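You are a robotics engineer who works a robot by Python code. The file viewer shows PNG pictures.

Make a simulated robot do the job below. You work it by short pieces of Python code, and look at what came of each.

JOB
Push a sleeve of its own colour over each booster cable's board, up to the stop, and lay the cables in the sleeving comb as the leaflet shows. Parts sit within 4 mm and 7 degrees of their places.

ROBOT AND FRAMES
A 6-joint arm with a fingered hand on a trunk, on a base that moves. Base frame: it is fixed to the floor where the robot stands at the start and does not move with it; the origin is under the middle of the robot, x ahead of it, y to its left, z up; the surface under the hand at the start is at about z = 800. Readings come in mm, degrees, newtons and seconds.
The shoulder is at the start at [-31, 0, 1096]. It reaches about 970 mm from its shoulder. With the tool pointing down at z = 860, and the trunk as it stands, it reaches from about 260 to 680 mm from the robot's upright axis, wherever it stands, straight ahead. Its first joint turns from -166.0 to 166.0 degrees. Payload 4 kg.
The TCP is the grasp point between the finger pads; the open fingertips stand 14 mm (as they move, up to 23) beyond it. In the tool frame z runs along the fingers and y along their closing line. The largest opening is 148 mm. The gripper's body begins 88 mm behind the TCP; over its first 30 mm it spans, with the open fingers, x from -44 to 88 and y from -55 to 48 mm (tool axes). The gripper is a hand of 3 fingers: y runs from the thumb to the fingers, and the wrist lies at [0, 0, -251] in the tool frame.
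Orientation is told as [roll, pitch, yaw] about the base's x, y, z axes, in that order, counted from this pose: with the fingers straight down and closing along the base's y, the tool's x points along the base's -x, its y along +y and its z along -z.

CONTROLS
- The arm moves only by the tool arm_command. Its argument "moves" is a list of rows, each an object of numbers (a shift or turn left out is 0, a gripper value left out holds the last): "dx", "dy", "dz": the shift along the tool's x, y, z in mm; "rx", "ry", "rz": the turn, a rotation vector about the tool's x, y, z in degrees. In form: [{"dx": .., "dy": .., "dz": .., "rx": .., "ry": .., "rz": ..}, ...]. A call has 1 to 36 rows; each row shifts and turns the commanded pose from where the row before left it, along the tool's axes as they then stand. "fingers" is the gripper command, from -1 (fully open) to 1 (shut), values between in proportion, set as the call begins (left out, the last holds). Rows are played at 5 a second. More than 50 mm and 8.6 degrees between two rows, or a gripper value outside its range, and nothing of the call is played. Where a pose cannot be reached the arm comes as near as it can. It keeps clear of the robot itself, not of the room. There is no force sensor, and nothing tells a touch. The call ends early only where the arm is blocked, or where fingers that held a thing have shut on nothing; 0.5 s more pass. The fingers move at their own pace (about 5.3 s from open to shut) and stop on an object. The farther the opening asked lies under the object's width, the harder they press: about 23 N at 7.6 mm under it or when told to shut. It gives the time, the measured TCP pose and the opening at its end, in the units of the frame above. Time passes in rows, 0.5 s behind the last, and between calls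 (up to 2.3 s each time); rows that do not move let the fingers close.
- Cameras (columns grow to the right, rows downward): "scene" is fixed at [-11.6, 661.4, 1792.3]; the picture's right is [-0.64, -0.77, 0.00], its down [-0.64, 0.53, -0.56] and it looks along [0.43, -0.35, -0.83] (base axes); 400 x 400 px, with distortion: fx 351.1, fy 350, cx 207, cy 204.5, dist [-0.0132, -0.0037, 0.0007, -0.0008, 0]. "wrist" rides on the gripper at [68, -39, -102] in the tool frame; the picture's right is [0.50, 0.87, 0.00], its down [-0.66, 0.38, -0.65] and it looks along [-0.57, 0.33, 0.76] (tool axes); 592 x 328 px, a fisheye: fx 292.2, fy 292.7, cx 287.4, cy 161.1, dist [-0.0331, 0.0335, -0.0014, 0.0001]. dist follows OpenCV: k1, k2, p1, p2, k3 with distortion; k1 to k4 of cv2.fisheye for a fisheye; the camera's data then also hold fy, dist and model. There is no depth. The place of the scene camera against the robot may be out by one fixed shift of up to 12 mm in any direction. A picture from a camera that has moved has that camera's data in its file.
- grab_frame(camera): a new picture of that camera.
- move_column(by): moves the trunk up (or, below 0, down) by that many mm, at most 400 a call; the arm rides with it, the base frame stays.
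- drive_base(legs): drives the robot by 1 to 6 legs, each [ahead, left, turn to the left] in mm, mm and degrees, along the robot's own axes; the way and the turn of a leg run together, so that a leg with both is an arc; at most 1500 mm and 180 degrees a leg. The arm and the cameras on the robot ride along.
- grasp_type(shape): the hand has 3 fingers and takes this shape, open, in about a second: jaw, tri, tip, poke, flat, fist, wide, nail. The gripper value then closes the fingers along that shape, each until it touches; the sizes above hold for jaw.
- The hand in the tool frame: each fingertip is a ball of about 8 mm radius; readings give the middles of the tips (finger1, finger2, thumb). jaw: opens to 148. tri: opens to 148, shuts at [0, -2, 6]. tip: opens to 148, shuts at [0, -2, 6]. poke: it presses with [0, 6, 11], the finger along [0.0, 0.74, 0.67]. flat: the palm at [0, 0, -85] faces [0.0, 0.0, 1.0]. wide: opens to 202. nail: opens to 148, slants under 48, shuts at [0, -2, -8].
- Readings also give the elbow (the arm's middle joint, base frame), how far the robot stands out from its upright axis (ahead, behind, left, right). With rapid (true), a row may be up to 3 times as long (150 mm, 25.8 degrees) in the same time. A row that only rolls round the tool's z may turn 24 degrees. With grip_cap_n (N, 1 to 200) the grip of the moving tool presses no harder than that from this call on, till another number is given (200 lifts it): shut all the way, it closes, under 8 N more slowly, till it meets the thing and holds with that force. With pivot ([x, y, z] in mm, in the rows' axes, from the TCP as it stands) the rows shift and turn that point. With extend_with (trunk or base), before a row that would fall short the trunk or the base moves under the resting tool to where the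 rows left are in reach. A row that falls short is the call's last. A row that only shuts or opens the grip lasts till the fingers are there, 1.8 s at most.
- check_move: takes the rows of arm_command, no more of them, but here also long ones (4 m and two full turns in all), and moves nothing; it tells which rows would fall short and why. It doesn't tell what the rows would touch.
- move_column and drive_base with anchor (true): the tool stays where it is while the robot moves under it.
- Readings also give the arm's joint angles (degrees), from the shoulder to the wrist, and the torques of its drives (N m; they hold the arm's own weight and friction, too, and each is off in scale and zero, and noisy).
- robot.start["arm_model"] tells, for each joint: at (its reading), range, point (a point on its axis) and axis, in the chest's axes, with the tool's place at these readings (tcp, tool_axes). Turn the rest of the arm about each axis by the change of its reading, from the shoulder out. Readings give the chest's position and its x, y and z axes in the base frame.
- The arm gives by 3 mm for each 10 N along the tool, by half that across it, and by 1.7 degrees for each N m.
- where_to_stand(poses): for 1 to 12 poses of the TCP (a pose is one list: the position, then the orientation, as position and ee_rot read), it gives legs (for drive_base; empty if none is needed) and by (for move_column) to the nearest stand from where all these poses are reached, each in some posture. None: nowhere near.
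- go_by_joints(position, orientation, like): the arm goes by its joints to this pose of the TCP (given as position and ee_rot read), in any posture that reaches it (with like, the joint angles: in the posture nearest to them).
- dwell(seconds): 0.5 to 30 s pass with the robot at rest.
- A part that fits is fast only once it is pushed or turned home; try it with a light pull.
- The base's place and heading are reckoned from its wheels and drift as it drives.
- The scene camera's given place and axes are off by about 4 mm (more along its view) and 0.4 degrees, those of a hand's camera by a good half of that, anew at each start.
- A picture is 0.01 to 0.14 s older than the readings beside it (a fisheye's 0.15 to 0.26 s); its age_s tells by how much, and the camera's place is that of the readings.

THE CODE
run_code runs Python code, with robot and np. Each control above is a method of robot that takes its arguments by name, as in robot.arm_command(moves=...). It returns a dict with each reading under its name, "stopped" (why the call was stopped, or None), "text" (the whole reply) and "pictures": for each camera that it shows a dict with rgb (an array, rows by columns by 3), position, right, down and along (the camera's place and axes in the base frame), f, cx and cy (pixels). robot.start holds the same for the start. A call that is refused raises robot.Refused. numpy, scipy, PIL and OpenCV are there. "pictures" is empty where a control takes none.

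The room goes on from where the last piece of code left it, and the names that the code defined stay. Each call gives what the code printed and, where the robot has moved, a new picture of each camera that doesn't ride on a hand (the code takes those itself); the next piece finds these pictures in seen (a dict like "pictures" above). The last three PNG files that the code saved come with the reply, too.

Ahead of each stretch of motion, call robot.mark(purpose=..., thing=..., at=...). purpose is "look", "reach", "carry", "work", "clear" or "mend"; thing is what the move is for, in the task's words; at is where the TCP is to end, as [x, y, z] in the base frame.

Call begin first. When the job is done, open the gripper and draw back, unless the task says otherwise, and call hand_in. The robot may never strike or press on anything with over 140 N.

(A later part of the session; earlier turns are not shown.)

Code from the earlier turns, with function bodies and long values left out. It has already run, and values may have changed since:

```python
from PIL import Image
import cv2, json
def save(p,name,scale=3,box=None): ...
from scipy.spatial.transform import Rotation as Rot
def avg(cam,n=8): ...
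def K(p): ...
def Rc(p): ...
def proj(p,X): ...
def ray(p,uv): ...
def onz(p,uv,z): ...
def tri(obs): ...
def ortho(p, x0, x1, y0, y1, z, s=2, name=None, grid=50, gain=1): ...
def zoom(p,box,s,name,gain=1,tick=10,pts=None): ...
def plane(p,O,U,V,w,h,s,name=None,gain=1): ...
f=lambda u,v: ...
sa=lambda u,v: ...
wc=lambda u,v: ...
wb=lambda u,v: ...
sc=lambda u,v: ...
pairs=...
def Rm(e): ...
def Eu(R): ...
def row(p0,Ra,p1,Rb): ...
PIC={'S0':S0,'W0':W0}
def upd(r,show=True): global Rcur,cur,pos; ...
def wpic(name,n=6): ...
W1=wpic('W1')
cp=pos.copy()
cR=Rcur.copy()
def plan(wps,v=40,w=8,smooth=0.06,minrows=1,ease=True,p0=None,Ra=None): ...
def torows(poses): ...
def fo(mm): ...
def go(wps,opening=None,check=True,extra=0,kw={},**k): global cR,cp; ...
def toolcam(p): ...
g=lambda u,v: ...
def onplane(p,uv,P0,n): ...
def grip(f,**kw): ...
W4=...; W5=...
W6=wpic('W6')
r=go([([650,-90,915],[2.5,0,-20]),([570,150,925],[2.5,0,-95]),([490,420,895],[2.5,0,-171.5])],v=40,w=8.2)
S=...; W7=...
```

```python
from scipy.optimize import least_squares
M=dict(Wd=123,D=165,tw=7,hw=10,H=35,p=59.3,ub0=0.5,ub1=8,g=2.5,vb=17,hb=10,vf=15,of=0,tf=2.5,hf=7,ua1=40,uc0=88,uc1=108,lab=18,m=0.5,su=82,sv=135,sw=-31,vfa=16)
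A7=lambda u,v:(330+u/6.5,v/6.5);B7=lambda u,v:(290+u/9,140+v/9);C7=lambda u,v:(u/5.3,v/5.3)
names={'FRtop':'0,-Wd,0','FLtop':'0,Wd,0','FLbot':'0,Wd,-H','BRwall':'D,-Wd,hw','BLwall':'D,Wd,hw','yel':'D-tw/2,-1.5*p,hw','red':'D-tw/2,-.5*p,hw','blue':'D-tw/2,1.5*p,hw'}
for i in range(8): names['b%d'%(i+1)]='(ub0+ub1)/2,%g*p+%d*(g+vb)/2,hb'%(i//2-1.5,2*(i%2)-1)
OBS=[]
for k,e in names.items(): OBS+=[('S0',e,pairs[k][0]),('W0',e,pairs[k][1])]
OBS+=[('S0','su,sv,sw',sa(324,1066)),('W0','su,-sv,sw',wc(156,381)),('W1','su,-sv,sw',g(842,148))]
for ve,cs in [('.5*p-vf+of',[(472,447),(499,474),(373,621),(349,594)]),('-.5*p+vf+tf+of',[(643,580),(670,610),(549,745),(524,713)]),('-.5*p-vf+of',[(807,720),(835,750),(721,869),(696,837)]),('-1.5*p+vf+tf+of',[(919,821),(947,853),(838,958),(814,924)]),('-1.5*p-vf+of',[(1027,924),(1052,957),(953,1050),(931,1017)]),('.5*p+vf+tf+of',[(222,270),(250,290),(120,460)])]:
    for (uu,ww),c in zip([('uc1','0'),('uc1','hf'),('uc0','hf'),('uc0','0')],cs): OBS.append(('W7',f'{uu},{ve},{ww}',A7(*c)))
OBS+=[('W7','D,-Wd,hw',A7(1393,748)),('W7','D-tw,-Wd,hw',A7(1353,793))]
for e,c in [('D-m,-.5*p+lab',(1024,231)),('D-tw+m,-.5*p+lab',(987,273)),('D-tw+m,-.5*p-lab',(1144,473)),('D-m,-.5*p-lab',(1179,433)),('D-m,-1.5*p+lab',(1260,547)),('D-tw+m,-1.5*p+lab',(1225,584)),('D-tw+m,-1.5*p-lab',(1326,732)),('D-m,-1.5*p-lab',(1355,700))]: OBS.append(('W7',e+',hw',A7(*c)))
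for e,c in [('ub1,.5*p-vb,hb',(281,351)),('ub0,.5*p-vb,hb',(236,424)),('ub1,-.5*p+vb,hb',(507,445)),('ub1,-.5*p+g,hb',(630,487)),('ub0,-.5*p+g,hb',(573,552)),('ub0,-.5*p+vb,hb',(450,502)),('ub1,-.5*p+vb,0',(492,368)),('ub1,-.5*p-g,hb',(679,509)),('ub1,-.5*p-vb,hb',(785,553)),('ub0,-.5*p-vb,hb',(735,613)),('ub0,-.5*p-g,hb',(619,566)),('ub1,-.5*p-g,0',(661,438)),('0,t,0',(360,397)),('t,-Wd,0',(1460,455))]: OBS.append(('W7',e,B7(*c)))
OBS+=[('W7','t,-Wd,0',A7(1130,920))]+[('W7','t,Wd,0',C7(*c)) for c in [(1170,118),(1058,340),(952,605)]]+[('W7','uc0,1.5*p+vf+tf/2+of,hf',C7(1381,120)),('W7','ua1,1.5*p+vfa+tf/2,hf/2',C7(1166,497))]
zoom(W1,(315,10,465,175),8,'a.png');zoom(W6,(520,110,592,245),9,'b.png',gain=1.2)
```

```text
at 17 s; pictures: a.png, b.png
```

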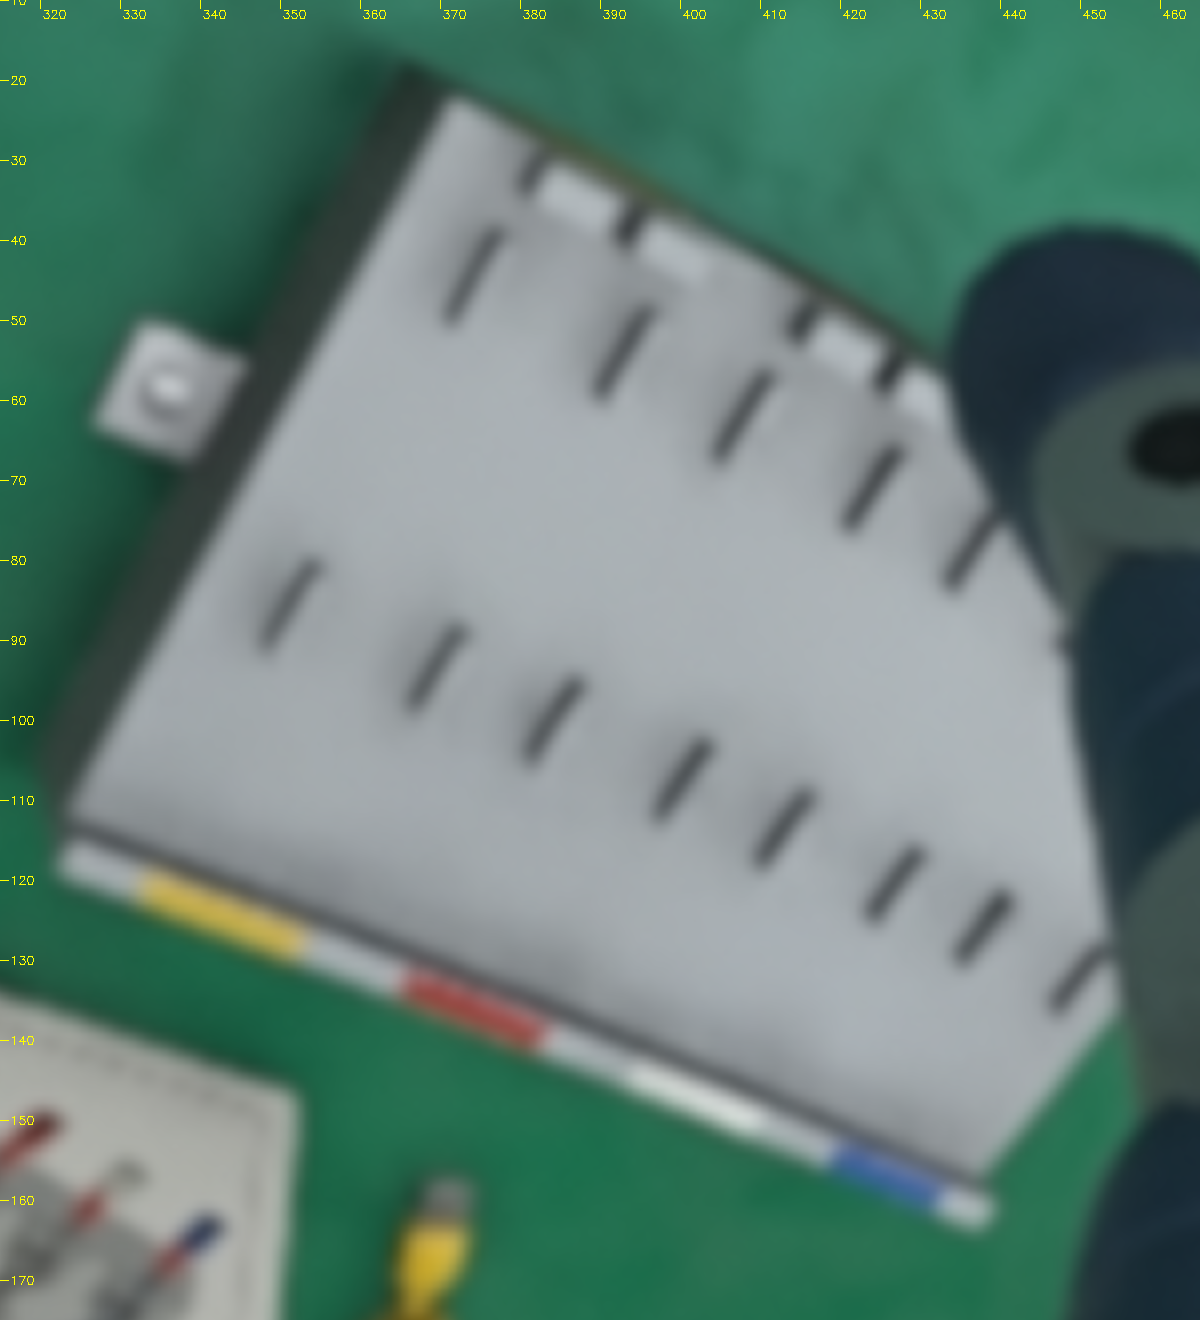

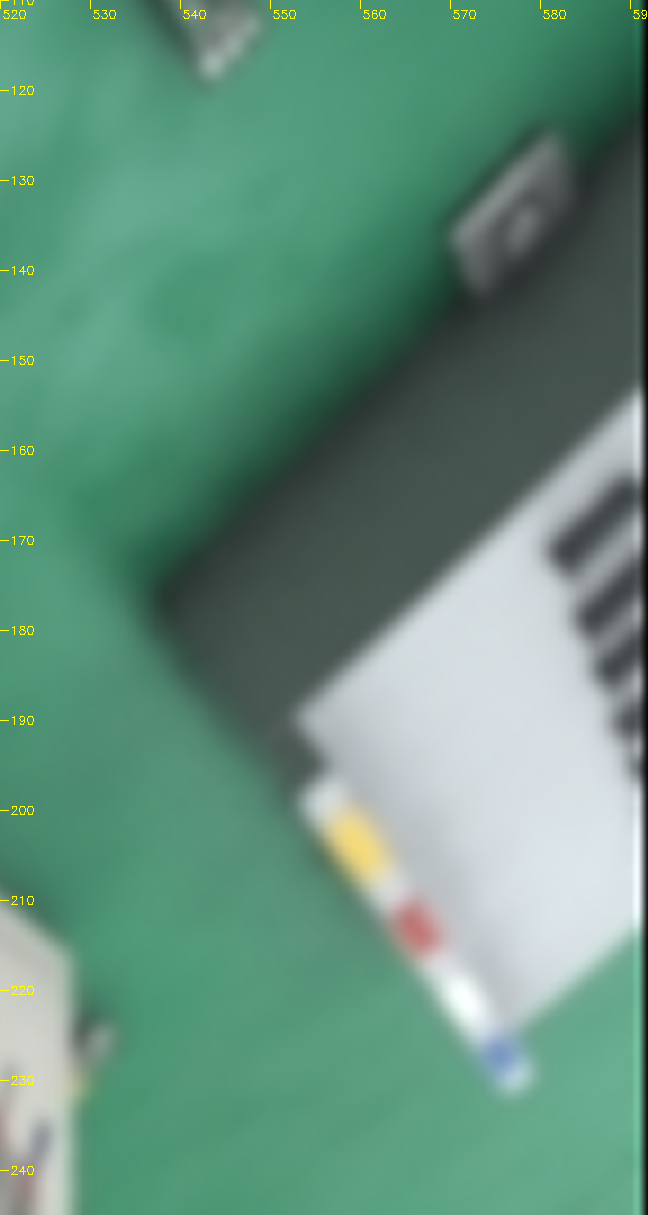

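```python
A1=lambda u,v:(315+u/8,10+v/8);B6=lambda u,v:(520+u/9,110+v/9)
for k,c in {'FRtop':(452,92),'BRwall':(55,874),'BLwall':(982,1233),'yel':(222,915),'red':(473,1009),'blue':(886,1177),'b1':(578,200),'b2':(672,250),'b3':(845,342)}.items(): OBS.append(('W1',names[k],A1(*c)))
OBS.append(('W1','0,-Wd,-H',A1(405,62)))
for k,c in {'yel':(357,844),'red':(417,929),'blue':(501,1055),'BRwall':(298,800)}.items(): OBS.append(('W6',names[k],B6(*c)))
OBS+=[('W6','D-tw,-Wd,0',B6(293,715)),('W6','D,-Wd,-H',B6(155,600)),('W6','su,-sv,sw',B6(522,228)),('W6','t,-Wd,0',B6(600,432)),('W6','t,Wd,0',B6(600,962))]
PIC['W0']['tcp']=np.array(robot.start['position']);PIC['W0']['R']=Rm(robot.start['ee_rot'])
def Rz(a): return Rot.from_euler('z',a,degrees=True).as_matrix()
def moved(p,d,about=None):
    q=dict(p);dR=Rot.from_rotvec(np.radians(d[3:6])).as_matrix();c=p['position'] if about is None else about
    q['position']=c+dR@(p['position']-c)+d[:3]
    for k in('right','down','along'):q[k]=dR@p[k]
    return q
def mount(p,m):
    return moved(p,np.r_[p['R']@m[:3],p['R']@m[3:]])
def bundle(OBS,M,sig={}):
    keys=list(M);pn=sorted({o[0] for o in OBS});code=[compile(o[1],'','eval') for o in OBS]
    ti=[i for i,o in enumerate(OBS) if 't' in code[i].co_names]
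    x0=np.r_[[M[k] for k in keys],[436,332,835,8.5],np.zeros(6),np.zeros(6*len(pn)),np.full(len(ti),50.)];nk=len(keys)
    def unpack(x):
        m=dict(zip(keys,x[:nk]));C=x[nk:nk+4];mt=x[nk+4:nk+10];ds=x[nk+10:nk+10+6*len(pn)].reshape(-1,6);ts=dict(zip(ti,x[nk+10+6*len(pn):]))
        cams={n:(moved(mount(PIC[n],mt),d,PIC[n]['tcp']) if n[0]=='W' else moved(PIC[n],d)) for n,d in zip(pn,ds)}
        return m,C,mt,ds,ts,cams
    def res(x):
        m,C,mt,ds,ts,cams=unpack(x);Rk=Rz(C[3])
        X=np.array([eval(code[i],{},{**m,'t':ts.get(i,0)}) for i in range(len(OBS))],float)@Rk.T+C[:3]
        e=np.zeros((len(OBS),2))
        for n in pn:
            ix=[i for i,o in enumerate(OBS) if o[0]==n];e[ix]=proj(cams[n],X[ix])-np.array([OBS[i][2] for i in ix])
        pr=[(x[:nk]-x0[:nk])/10,mt/np.r_[[2]*3,[.25]*3]]
        for n,d in zip(pn,ds):
            s=sig.get(n,(2,2,2,.3,.3,.3));pr.append(d/np.array(s))
        return np.r_[e.ravel()/0.3,np.concatenate(pr)]
    s=least_squares(res,x0,loss='soft_l1',f_scale=2);e=s.fun[:2*len(OBS)].reshape(-1,2)*.3
    m,C,mt,ds,ts,cams=unpack(s.x)
    print({k:round(float(v),2) for k,v in m.items()});print('C',C.round(2),'mount',mt.round(2))
    for n,d in zip(pn,ds):print(n,d.round(2),'rms',np.sqrt((e[[o[0]==n for o in OBS]]**2).mean()).round(2))
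    for o,ee in zip(OBS,e):
        if np.abs(ee).max()>0.9:print(o[:2],ee.round(1))
    return m,C,mt,cams
M1,C1,mt1,cams=bundle(OBS,M,{'S0':(8,8,8,.4,.4,.4),'W0':(5,5,2,.3,.3,.5)})
```

```text
{'Wd': 124.4, 'D': 164.43, 'tw': 8.25, 'hw': 11.53, 'H': 33.09, 'p': 59.92, 'ub0': 0.61, 'ub1': 9.23, 'g': 3.1, 'vb': 17.71, 'hb': 10.01, 'vf': 14.14, 'of': -1.38, 'tf': 4.26, 'hf': 6.64, 'ua1': 36.44, 'uc0': 88.5, 'uc1': 108.19, 'lab': 18.16, 'm': 1.06, 'su': 78.37, 'sv': 135.82, 'sw': -29.56, 'vfa': 13.59}
C [439.73 335.78 833.64   8.36] mount [-1.74  1.15 -0.15 -0.12  0.08 -0.18]
S0 [-1.71  6.55 -1.71  0.39 -0.26 -0.26] rms 0.17
W0 [ 5.78  1.37 -1.01  0.19  0.18  0.  ] rms 0.3
W1 [-0.17  2.45  0.07  0.08 -0.01  0.04] rms 0.36
W6 [ 0.3  -2.13  1.5  -0.27 -0.18 -0.06] rms 0.23
W7 [-0.84 -0.82 -0.39 -0.12 -0.17  0.29] rms 0.31
('W7', 'ub0,.5*p-vb,hb') [-1.  -0.6]
('W1', '0,-Wd,-H') [ 0.1 -1. ]
at 17 s; pictures: none, as the robot has not moved
```

```python
def fortho(p,O,yaw,u0,u1,v0,v1,w,s,name=None,grid=10,gain=1):
    q=dict(p);Rk=Rz(yaw) if np.isscalar(yaw) else yaw
    q['position']=Rk.T@(p['position']-np.asarray(O))
    for k in('right','down','along'):q[k]=Rk.T@p[k]
    return ortho(q,u0,u1,v0,v1,w,s,name,grid,gain)
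ims=[fortho(mount(PIC[n],mt1),[789,-127,801],8.7,-100,120,-30,30,6,6,gain=2) for n in['W2','W3','W4','W5']]
Image.fromarray(np.hstack(ims)).save('a.png')
zoom(W7,(180,130,290,250),10,'b.png',gain=1.3);zoom(W4,(180,130,290,250),10,'c.png',gain=2.2)
```

```text
at 17 s; pictures: a.png, b.png, c.png
```

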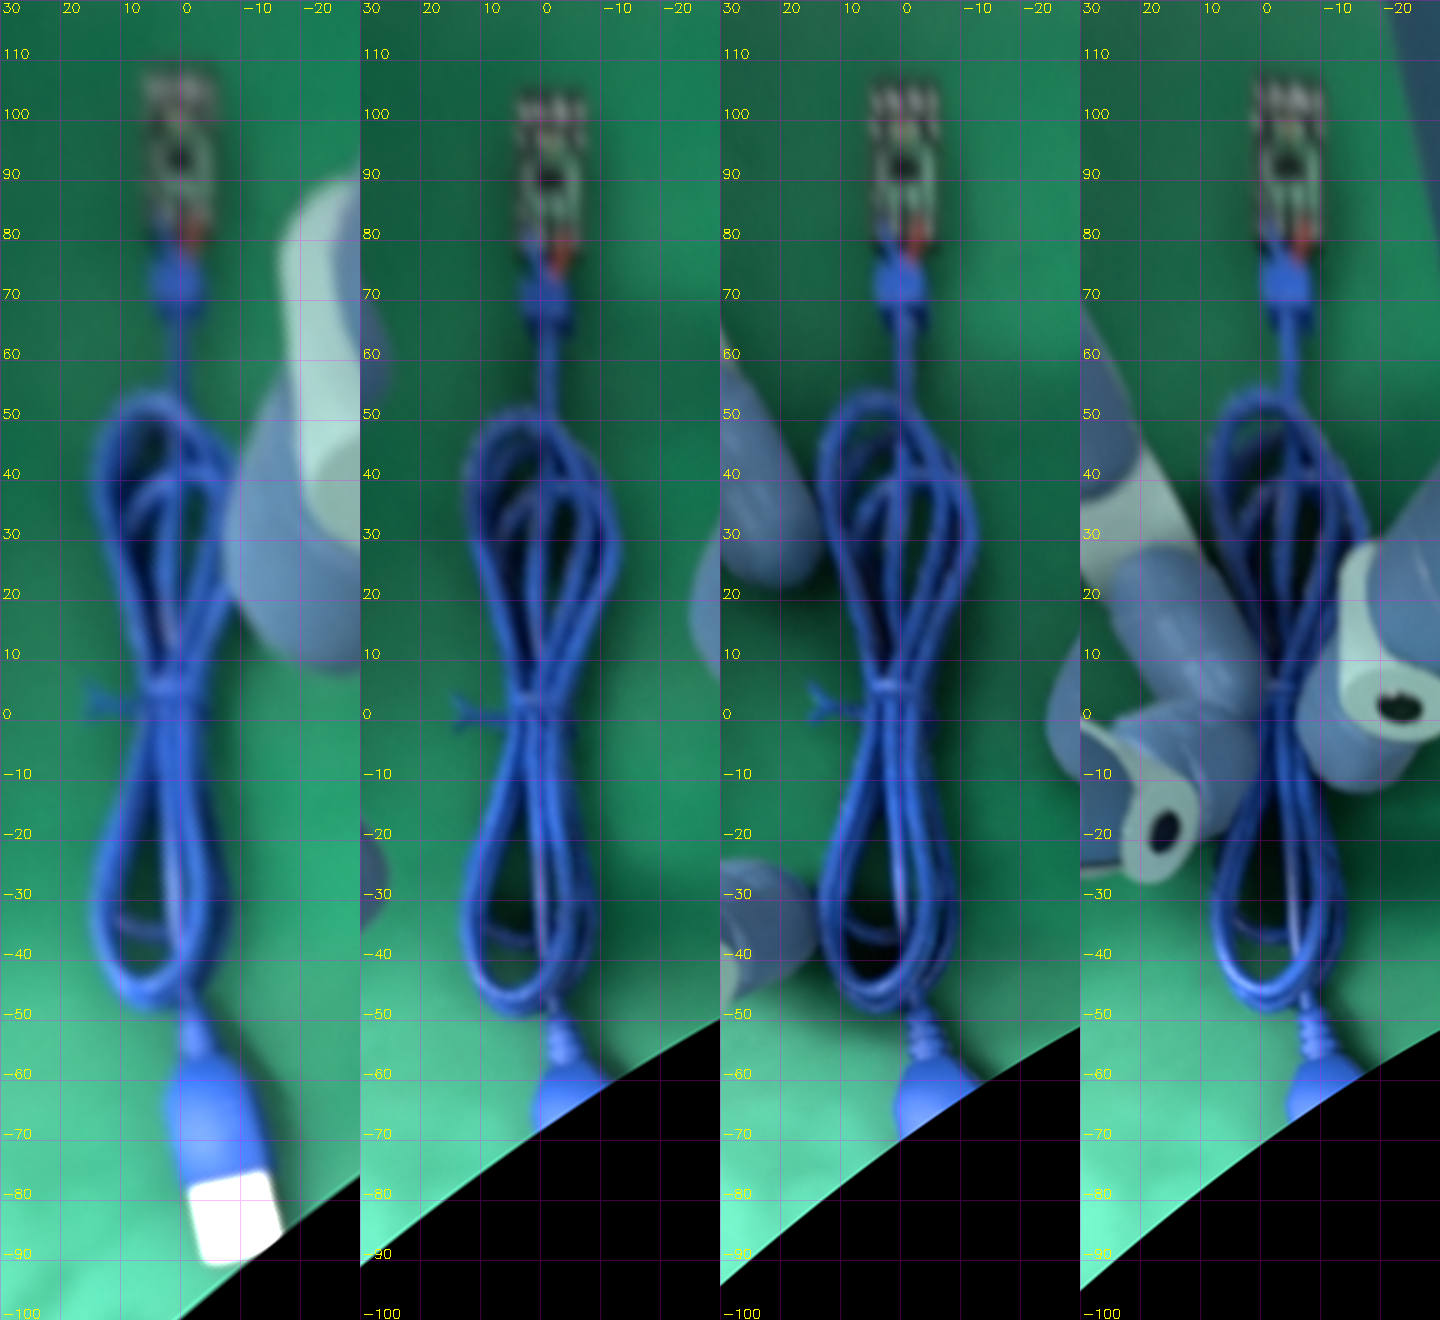

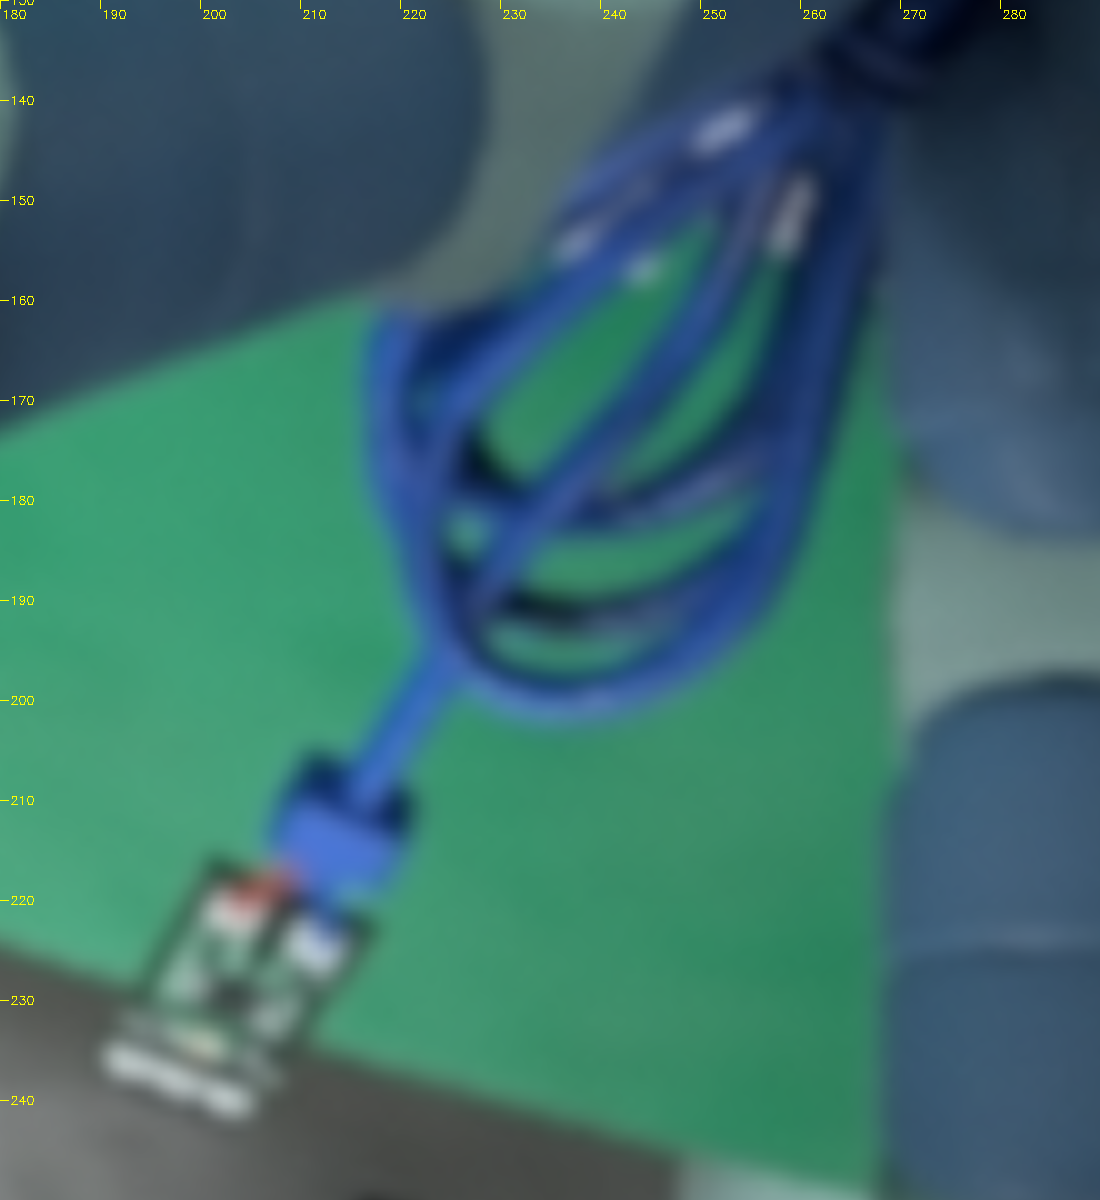

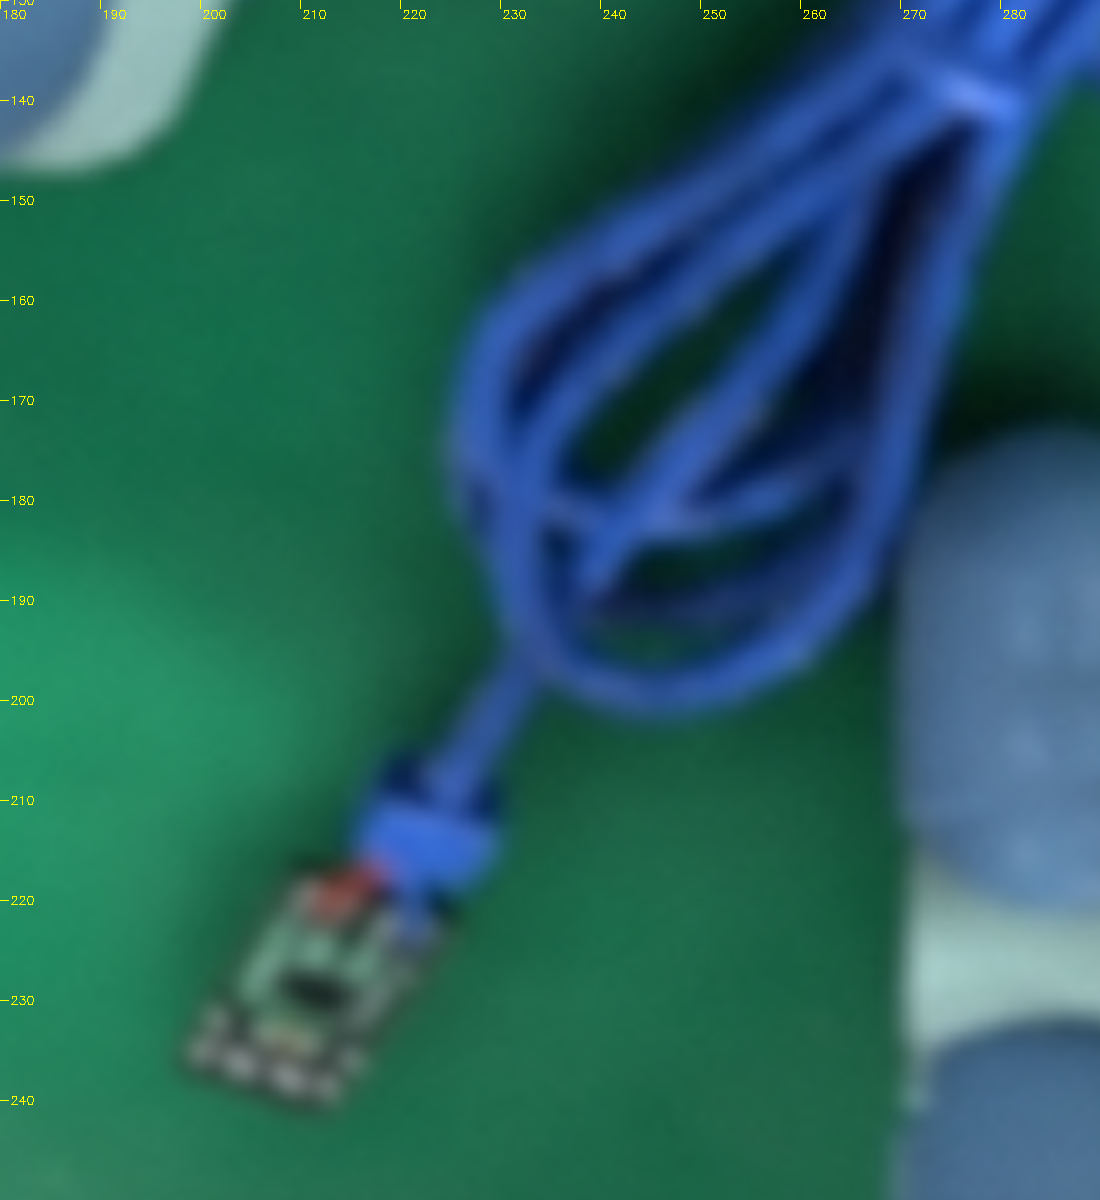

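```python
def toC(X,C): return Rz(C[3]).T@(np.asarray(X)-C[:3])
def frC(x,C): return Rz(C[3])@np.asarray(x,float)+C[:3]
print(toC(pos,C1),toC(cams['W7']['position'],C1))
h=cams['W7']['position'][2]-(mount(W5,mt1)['position'][2]-807)-C1[2];print(h)
fortho(cams['W7'],C1[:3],C1[3],-55,140,55,115,h,7,'a.png',gain=1.5)
```

```text
[61.7225574  74.94820744 62.16065556] [126.76562035 119.05403635 160.8305078 ]
53.033126665128634
at 17 s; pictures: a.png
```

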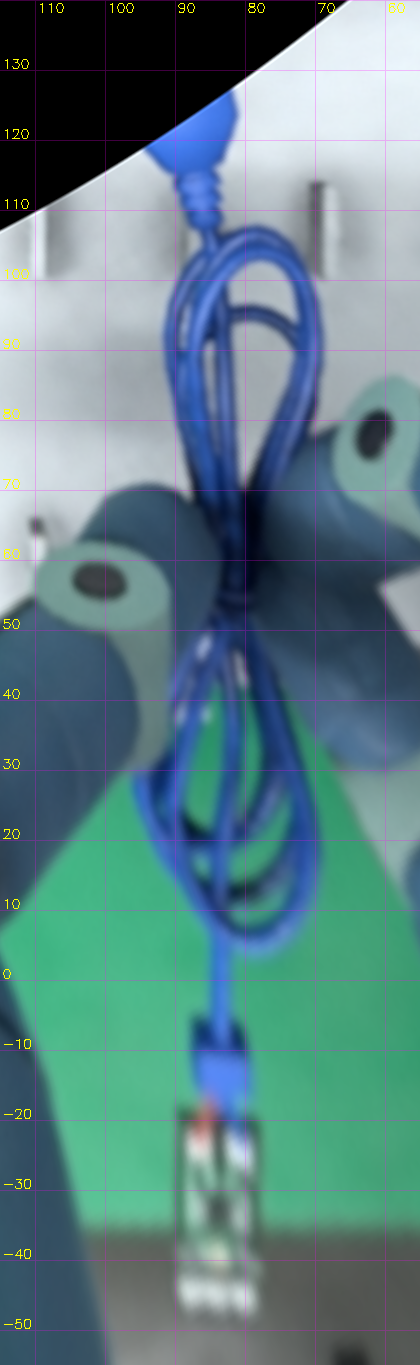

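```python
def rel(d,dyaw=0,C=None):
    C=C1 if C is None else C
    return (cp+Rz(C[3])@np.asarray(d,float),Rz(dyaw)@cR)
def box(u0,u1,v0,v1,w0,w1):
    E=[]
    for w in(w0,w1): E+=[((u0,v0,w),(u1,v0,w)),((u1,v0,w),(u1,v1,w)),((u1,v1,w),(u0,v1,w)),((u0,v1,w),(u0,v0,w))]
    for u in(u0,u1):
        for v in(v0,v1):E.append(((u,v,w0),(u,v,w1)))
    return E
def combedges(m):
    E=box(0,m['D'],-m['Wd'],m['Wd'],-m['H'],0)+box(m['D']-m['tw'],m['D'],-m['Wd'],m['Wd'],0,m['hw'])
    for k in range(4):
        c=(k-1.5)*m['p']
        for s in(-1,1):
            E+=box(m['ub0'],m['ub1'],c+s*m['g'],c+s*m['vb'],0,m['hb'])
            E+=box(m['uc0'],m['uc1'],c+m['of']+s*m['vf'],c+m['of']+s*(m['vf']+m['tf']),0,m['hf'])
            E+=box(m['ua1']-20,m['ua1'],c+s*m['vfa'],c+s*(m['vfa']+m['tf']),0,m['hf'])
    return E
def overlay(p,E,bx,s,name,gain=1.3,al=.5):
    im=zoom(p,bx,s,None,gain);ov=im.copy()
    for a,b in E:
        X=np.linspace(a,b,12);uv=(proj(p,X)-bx[:2])*s
        if np.abs(uv).max()<1e4:cv2.polylines(ov,[np.round(uv*16).astype(np.int32)],False,(255,0,255),1,cv2.LINE_AA,4)
    im=cv2.addWeighted(im,1-al,ov,al,0)
    if name:Image.fromarray(im).save(name)
    return im
def cE(m,C):return [(frC(a,C),frC(b,C)) for a,b in combedges(m)]
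r=go([rel([3.5,6.6,-33],0.4)],v=20)
W8=wpic('W8')
d7=np.array([-0.84,-0.82,-0.39,-0.12,-0.17,0.29])
c8=moved(mount(W8,mt1),d7,W8['tcp'])
overlay(c8,cE(M1,C1),(150,0,592,270),3.5,'a.png');zoom(W8,(150,0,592,270),3.5,'b.png',1.3)
```

```text
{'stopped': None, 't': 18.1, 'position': [494.1, 425.4, 862.5], 'ee_rot': [2.6, 0.0, -171.2], 'gripper_width': 10.4, 'fingertips': [[4.5, 4.3, 4.8], [-4.9, 2.6, 4.3], [0.2, -17.3, 4.9]], 'joint angles': [-52.5, 39.1, 0.0, 91.6, -12.5, 46.2, 142.1], 'joint torques': [-3.67, -13.84, 0.18, -7.03, 0.1, -0.17, -0.1], 'robot x, y, heading': [180.9, -1.0, 0.0]}
rows 3 err [ 1.6 -1.6  0.5] [-0.1 -0.  -0.1]
at 18 s; pictures: scene, a.png, b.png
```

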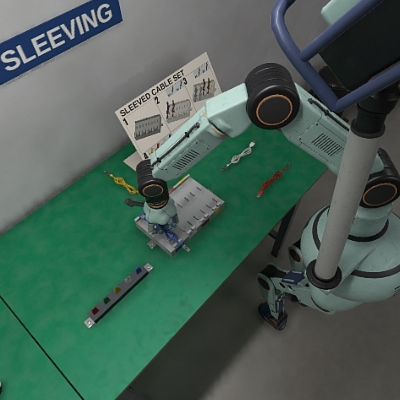

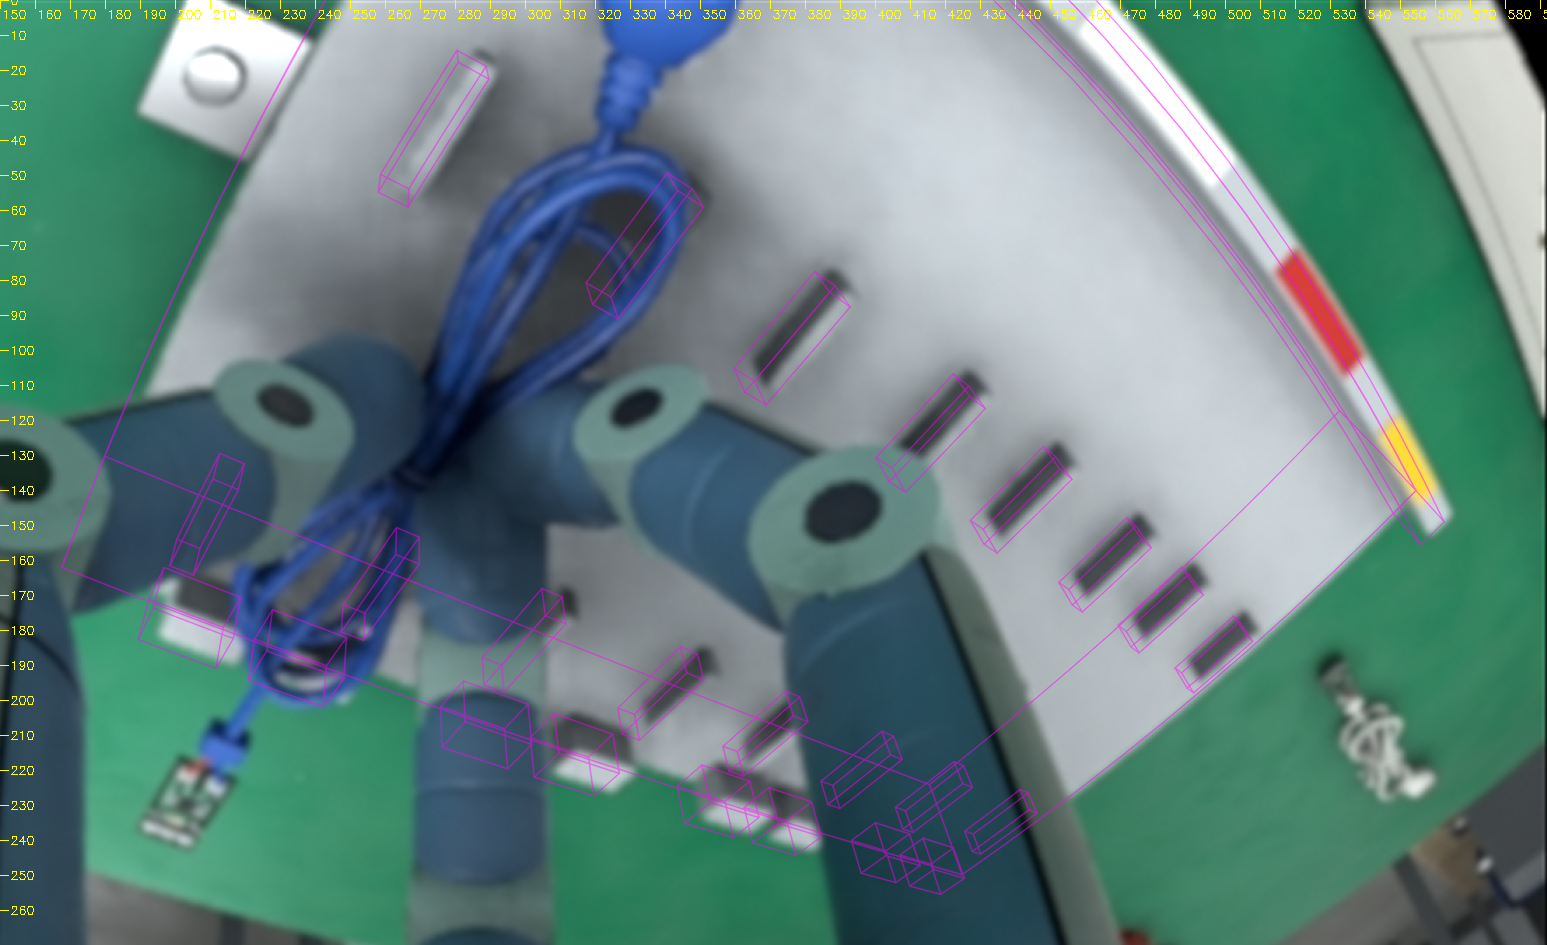

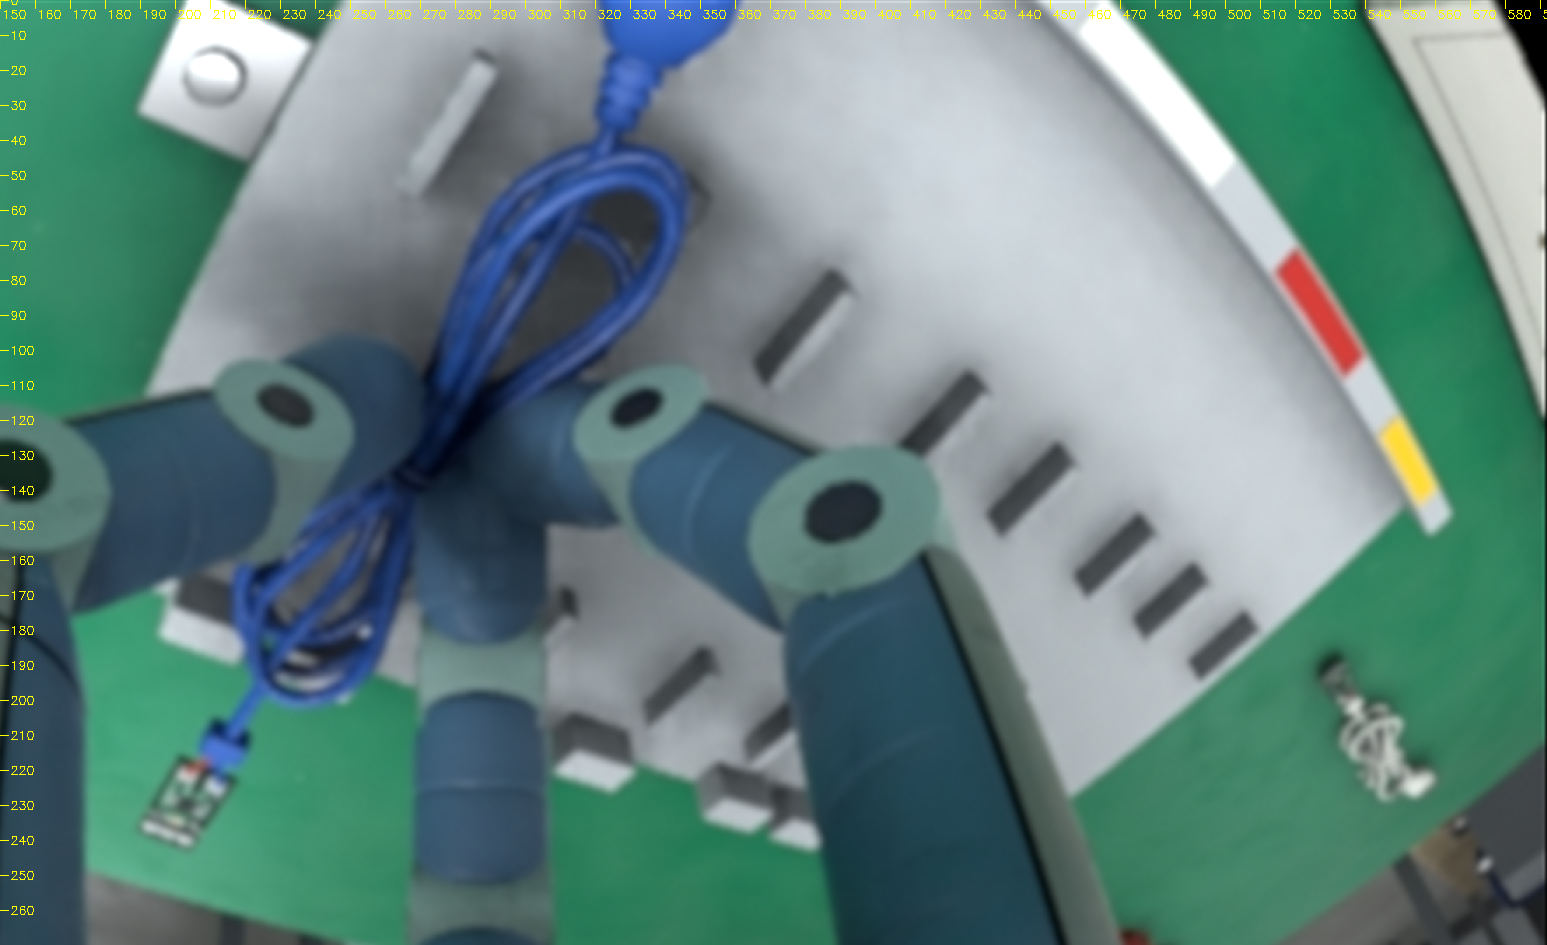

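```python
B8=lambda u,v:(150+u/3.5,v/3.5)
for ve,cs in [('.5*p+vf+tf+of',[(832,267),(848,285),(768,388),(751,365)]),('.5*p-vf+of',[(968,369),(989,389)]),('-.5*p+vf+tf+of',[(1057,441),(1076,462),(1001,537),(986,514)]),('-.5*p-vf+of',[(1138,512),(1156,533),(1088,598),(1072,576)]),('-1.5*p+vf+tf+of',[(1194,562),(1209,581),(1146,640),(1131,620)]),('-1.5*p-vf+of',[(1244,611),(1259,629),(1200,681),(1187,663)])]:
    for (uu,ww),c in zip([('uc1','0'),('uc1','hf'),('uc0','hf'),('uc0','0')],cs): OBS.append(('W8',f'{uu},{ve},{ww}',B8(*c)))
for e,c in [('D,-Wd,hw',(1453,515)),('D-tw,-Wd,hw',(1430,536)),(names['red'],(1320,312)),(names['yel'],(1409,462)),('uc0,1.5*p+vf+tf/2+of,hf',(409,194)),('uc1,1.5*p+vf+tf/2+of,hf',(487,65)),('su,sv,sw',(214,77)),
 ('ub0,1.5*p+vb,hb',(157,637)),('ub1,1.5*p+vb,hb',(172,606)),('ub1,1.5*p+vb,0',(181,575)),('ub1,.5*p-g,hb',(567,745)),('ub1,.5*p-g,0',(571,711)),('ub1,.5*p-vb,hb',(637,769)),('ub0,.5*p-vb,hb',(617,794)),('ub1,-.5*p+vb,hb',(722,793)),('ub0,-.5*p+vb,hb',(700,817)),('ub0,-.5*p+g,hb',(755,834)),('ub1,-.5*p+vb,0',(718,762)),('ub0,-.5*p-g,hb',(772,838)),
 ('t,-Wd,0',(1080,792)),('t,-Wd,0',(1380,530)),('t,Wd,0',(146,385)),('t,Wd,0',(215,225)),('t,Wd,0',(325,15)),('0,t,0',(400,681)),('0,t,0',(670,772)),('ua0,.5*p-vfa+oa,hf',(650,727)),('ua1,.5*p-vfa+oa,0',(702,646)),('ua1,.5*p-vfa-tf+oa,hf',(719,675)),('ua1,.5*p+vfa+oa,hf',(579,618))]: OBS.append(('W8',e,B8(*c)))
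OBS=[(a,b.replace('vfa+tf/2','vfa+oa+tf/2'),c) for a,b,c in OBS]
M.update(ua0=16,oa=0)
M1,C1,mt1,cams=bundle(OBS,M,{'S0':(8,8,8,.4,.4,.4),'W0':(5,5,2,.3,.3,.5)})
h=cams['W8']['position'][2]-(mount(W5,mt1)['position'][2]-807)-C1[2];print(h,toC(cams['W7']['position'],C1),toC(cams['W8']['position'],C1))
fortho(cams['W8'],C1[:3],C1[3],-55,140,55,115,h,7,'a.png',gain=1.5)
```

```text
{'Wd': 124.89, 'D': 163.75, 'tw': 8.11, 'hw': 11.43, 'H': 32.93, 'p': 59.83, 'ub0': 0.15, 'ub1': 8.52, 'g': 2.94, 'vb': 17.79, 'hb': 9.75, 'vf': 14.84, 'of': -0.7, 'tf': 2.75, 'hf': 6.64, 'ua1': 35.72, 'uc0': 87.88, 'uc1': 107.53, 'lab': 18.1, 'm': 0.99, 'su': 78.76, 'sv': 136.06, 'sw': -30.43, 'vfa': 14.7, 'ua0': 17.64, 'oa': -0.07}
C [440.97 335.44 833.67   8.35] mount [-2.47  0.95 -0.11 -0.13  0.12 -0.16]
S0 [-0.85  7.17 -1.1   0.38 -0.25 -0.32] rms 0.17
W0 [ 5.81  0.76 -0.73  0.19  0.17  0.05] rms 0.38
W1 [ 0.19  1.92  0.35  0.06 -0.02  0.14] rms 0.34
W6 [ 0.14 -1.64  0.73 -0.18 -0.38 -0.02] rms 0.26
W7 [ 0.44 -1.27 -0.07 -0.01 -0.23  0.29] rms 0.37
W8 [-1.64  0.46 -0.21 -0.06 -0.21 -0.18] rms 0.58
('W0', '0,Wd,-H') [0.6 1.2]
('W7', 't,Wd,0') [-1.  -0.3]
('W8', 'uc0,.5*p+vf+tf+of,hf') [-1.2 -0.2]
('W8', 'uc1,.5*p-vf+of,hf') [-1.   0.4]
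('W8', 'ub1,1.5*p+vb,0') [-0.2 -2.4]
('W8', 'ub1,.5*p-g,hb') [2.4 1.2]
('W8', 'ub0,.5*p-vb,hb') [-1.5 -0.7]
('W8', 'ub1,-.5*p+vb,hb') [1.1 1.3]
('W8', 'ub0,-.5*p+g,hb') [-1.4 -0.5]
('W8', 'ub0,-.5*p-g,hb') [-1.  -0.1]
('W8', 't,Wd,0') [1.1 0.3]
20.800570435277223 [125.89778193 118.98894288 161.23289923] [129.96753721 126.09392838 128.54358327]
at 18 s; pictures: a.png
```

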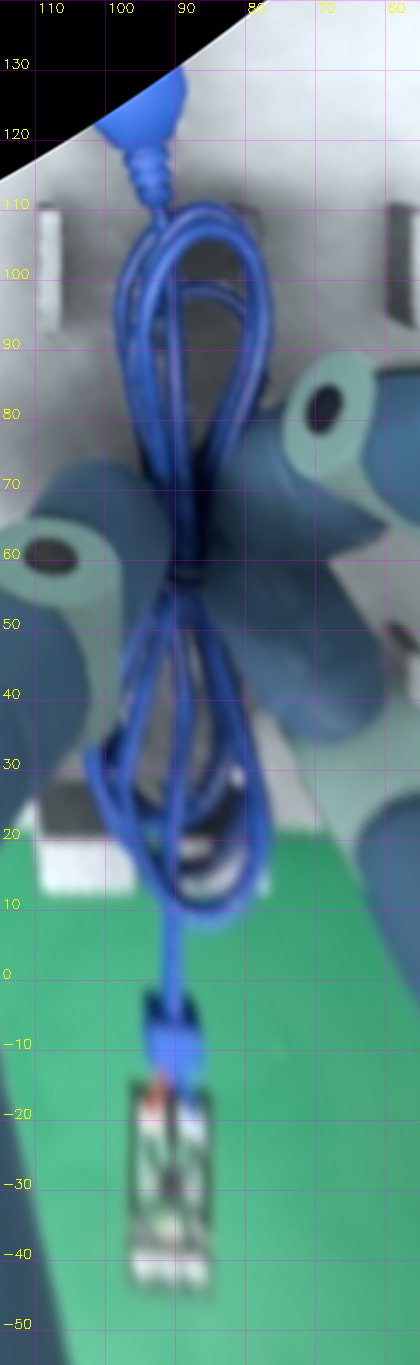

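```python
r=go([rel([0,-0.5,-14.5])],v=8)
W9=wpic('W9');zoom(W9,(150,0,592,270),3.5,'a.png',1.3);zoom(W9,(170,150,290,255),10,'b.png',1.3)
```

```text
{'stopped': None, 't': 18.8, 'position': [493.2, 425.5, 849.4], 'ee_rot': [2.4, 0.1, -171.1], 'gripper_width': 10.5, 'fingertips': [[4.5, 4.3, 4.8], [-4.6, 4.8, 3.9], [0.2, -17.3, 4.9]], 'joint angles': [-52.4, 40.3, 0.0, 91.7, -12.7, 44.8, 142.3], 'joint torques': [-2.01, -12.24, 0.33, -6.12, 0.18, -0.2, -0.19], 'robot x, y, heading': [180.9, -1.0, 0.0]}
rows 3 err [ 0.6 -1.   1.9] [ 0.1 -0.1  0. ]
at 19 s; pictures: scene, a.png, b.png
```

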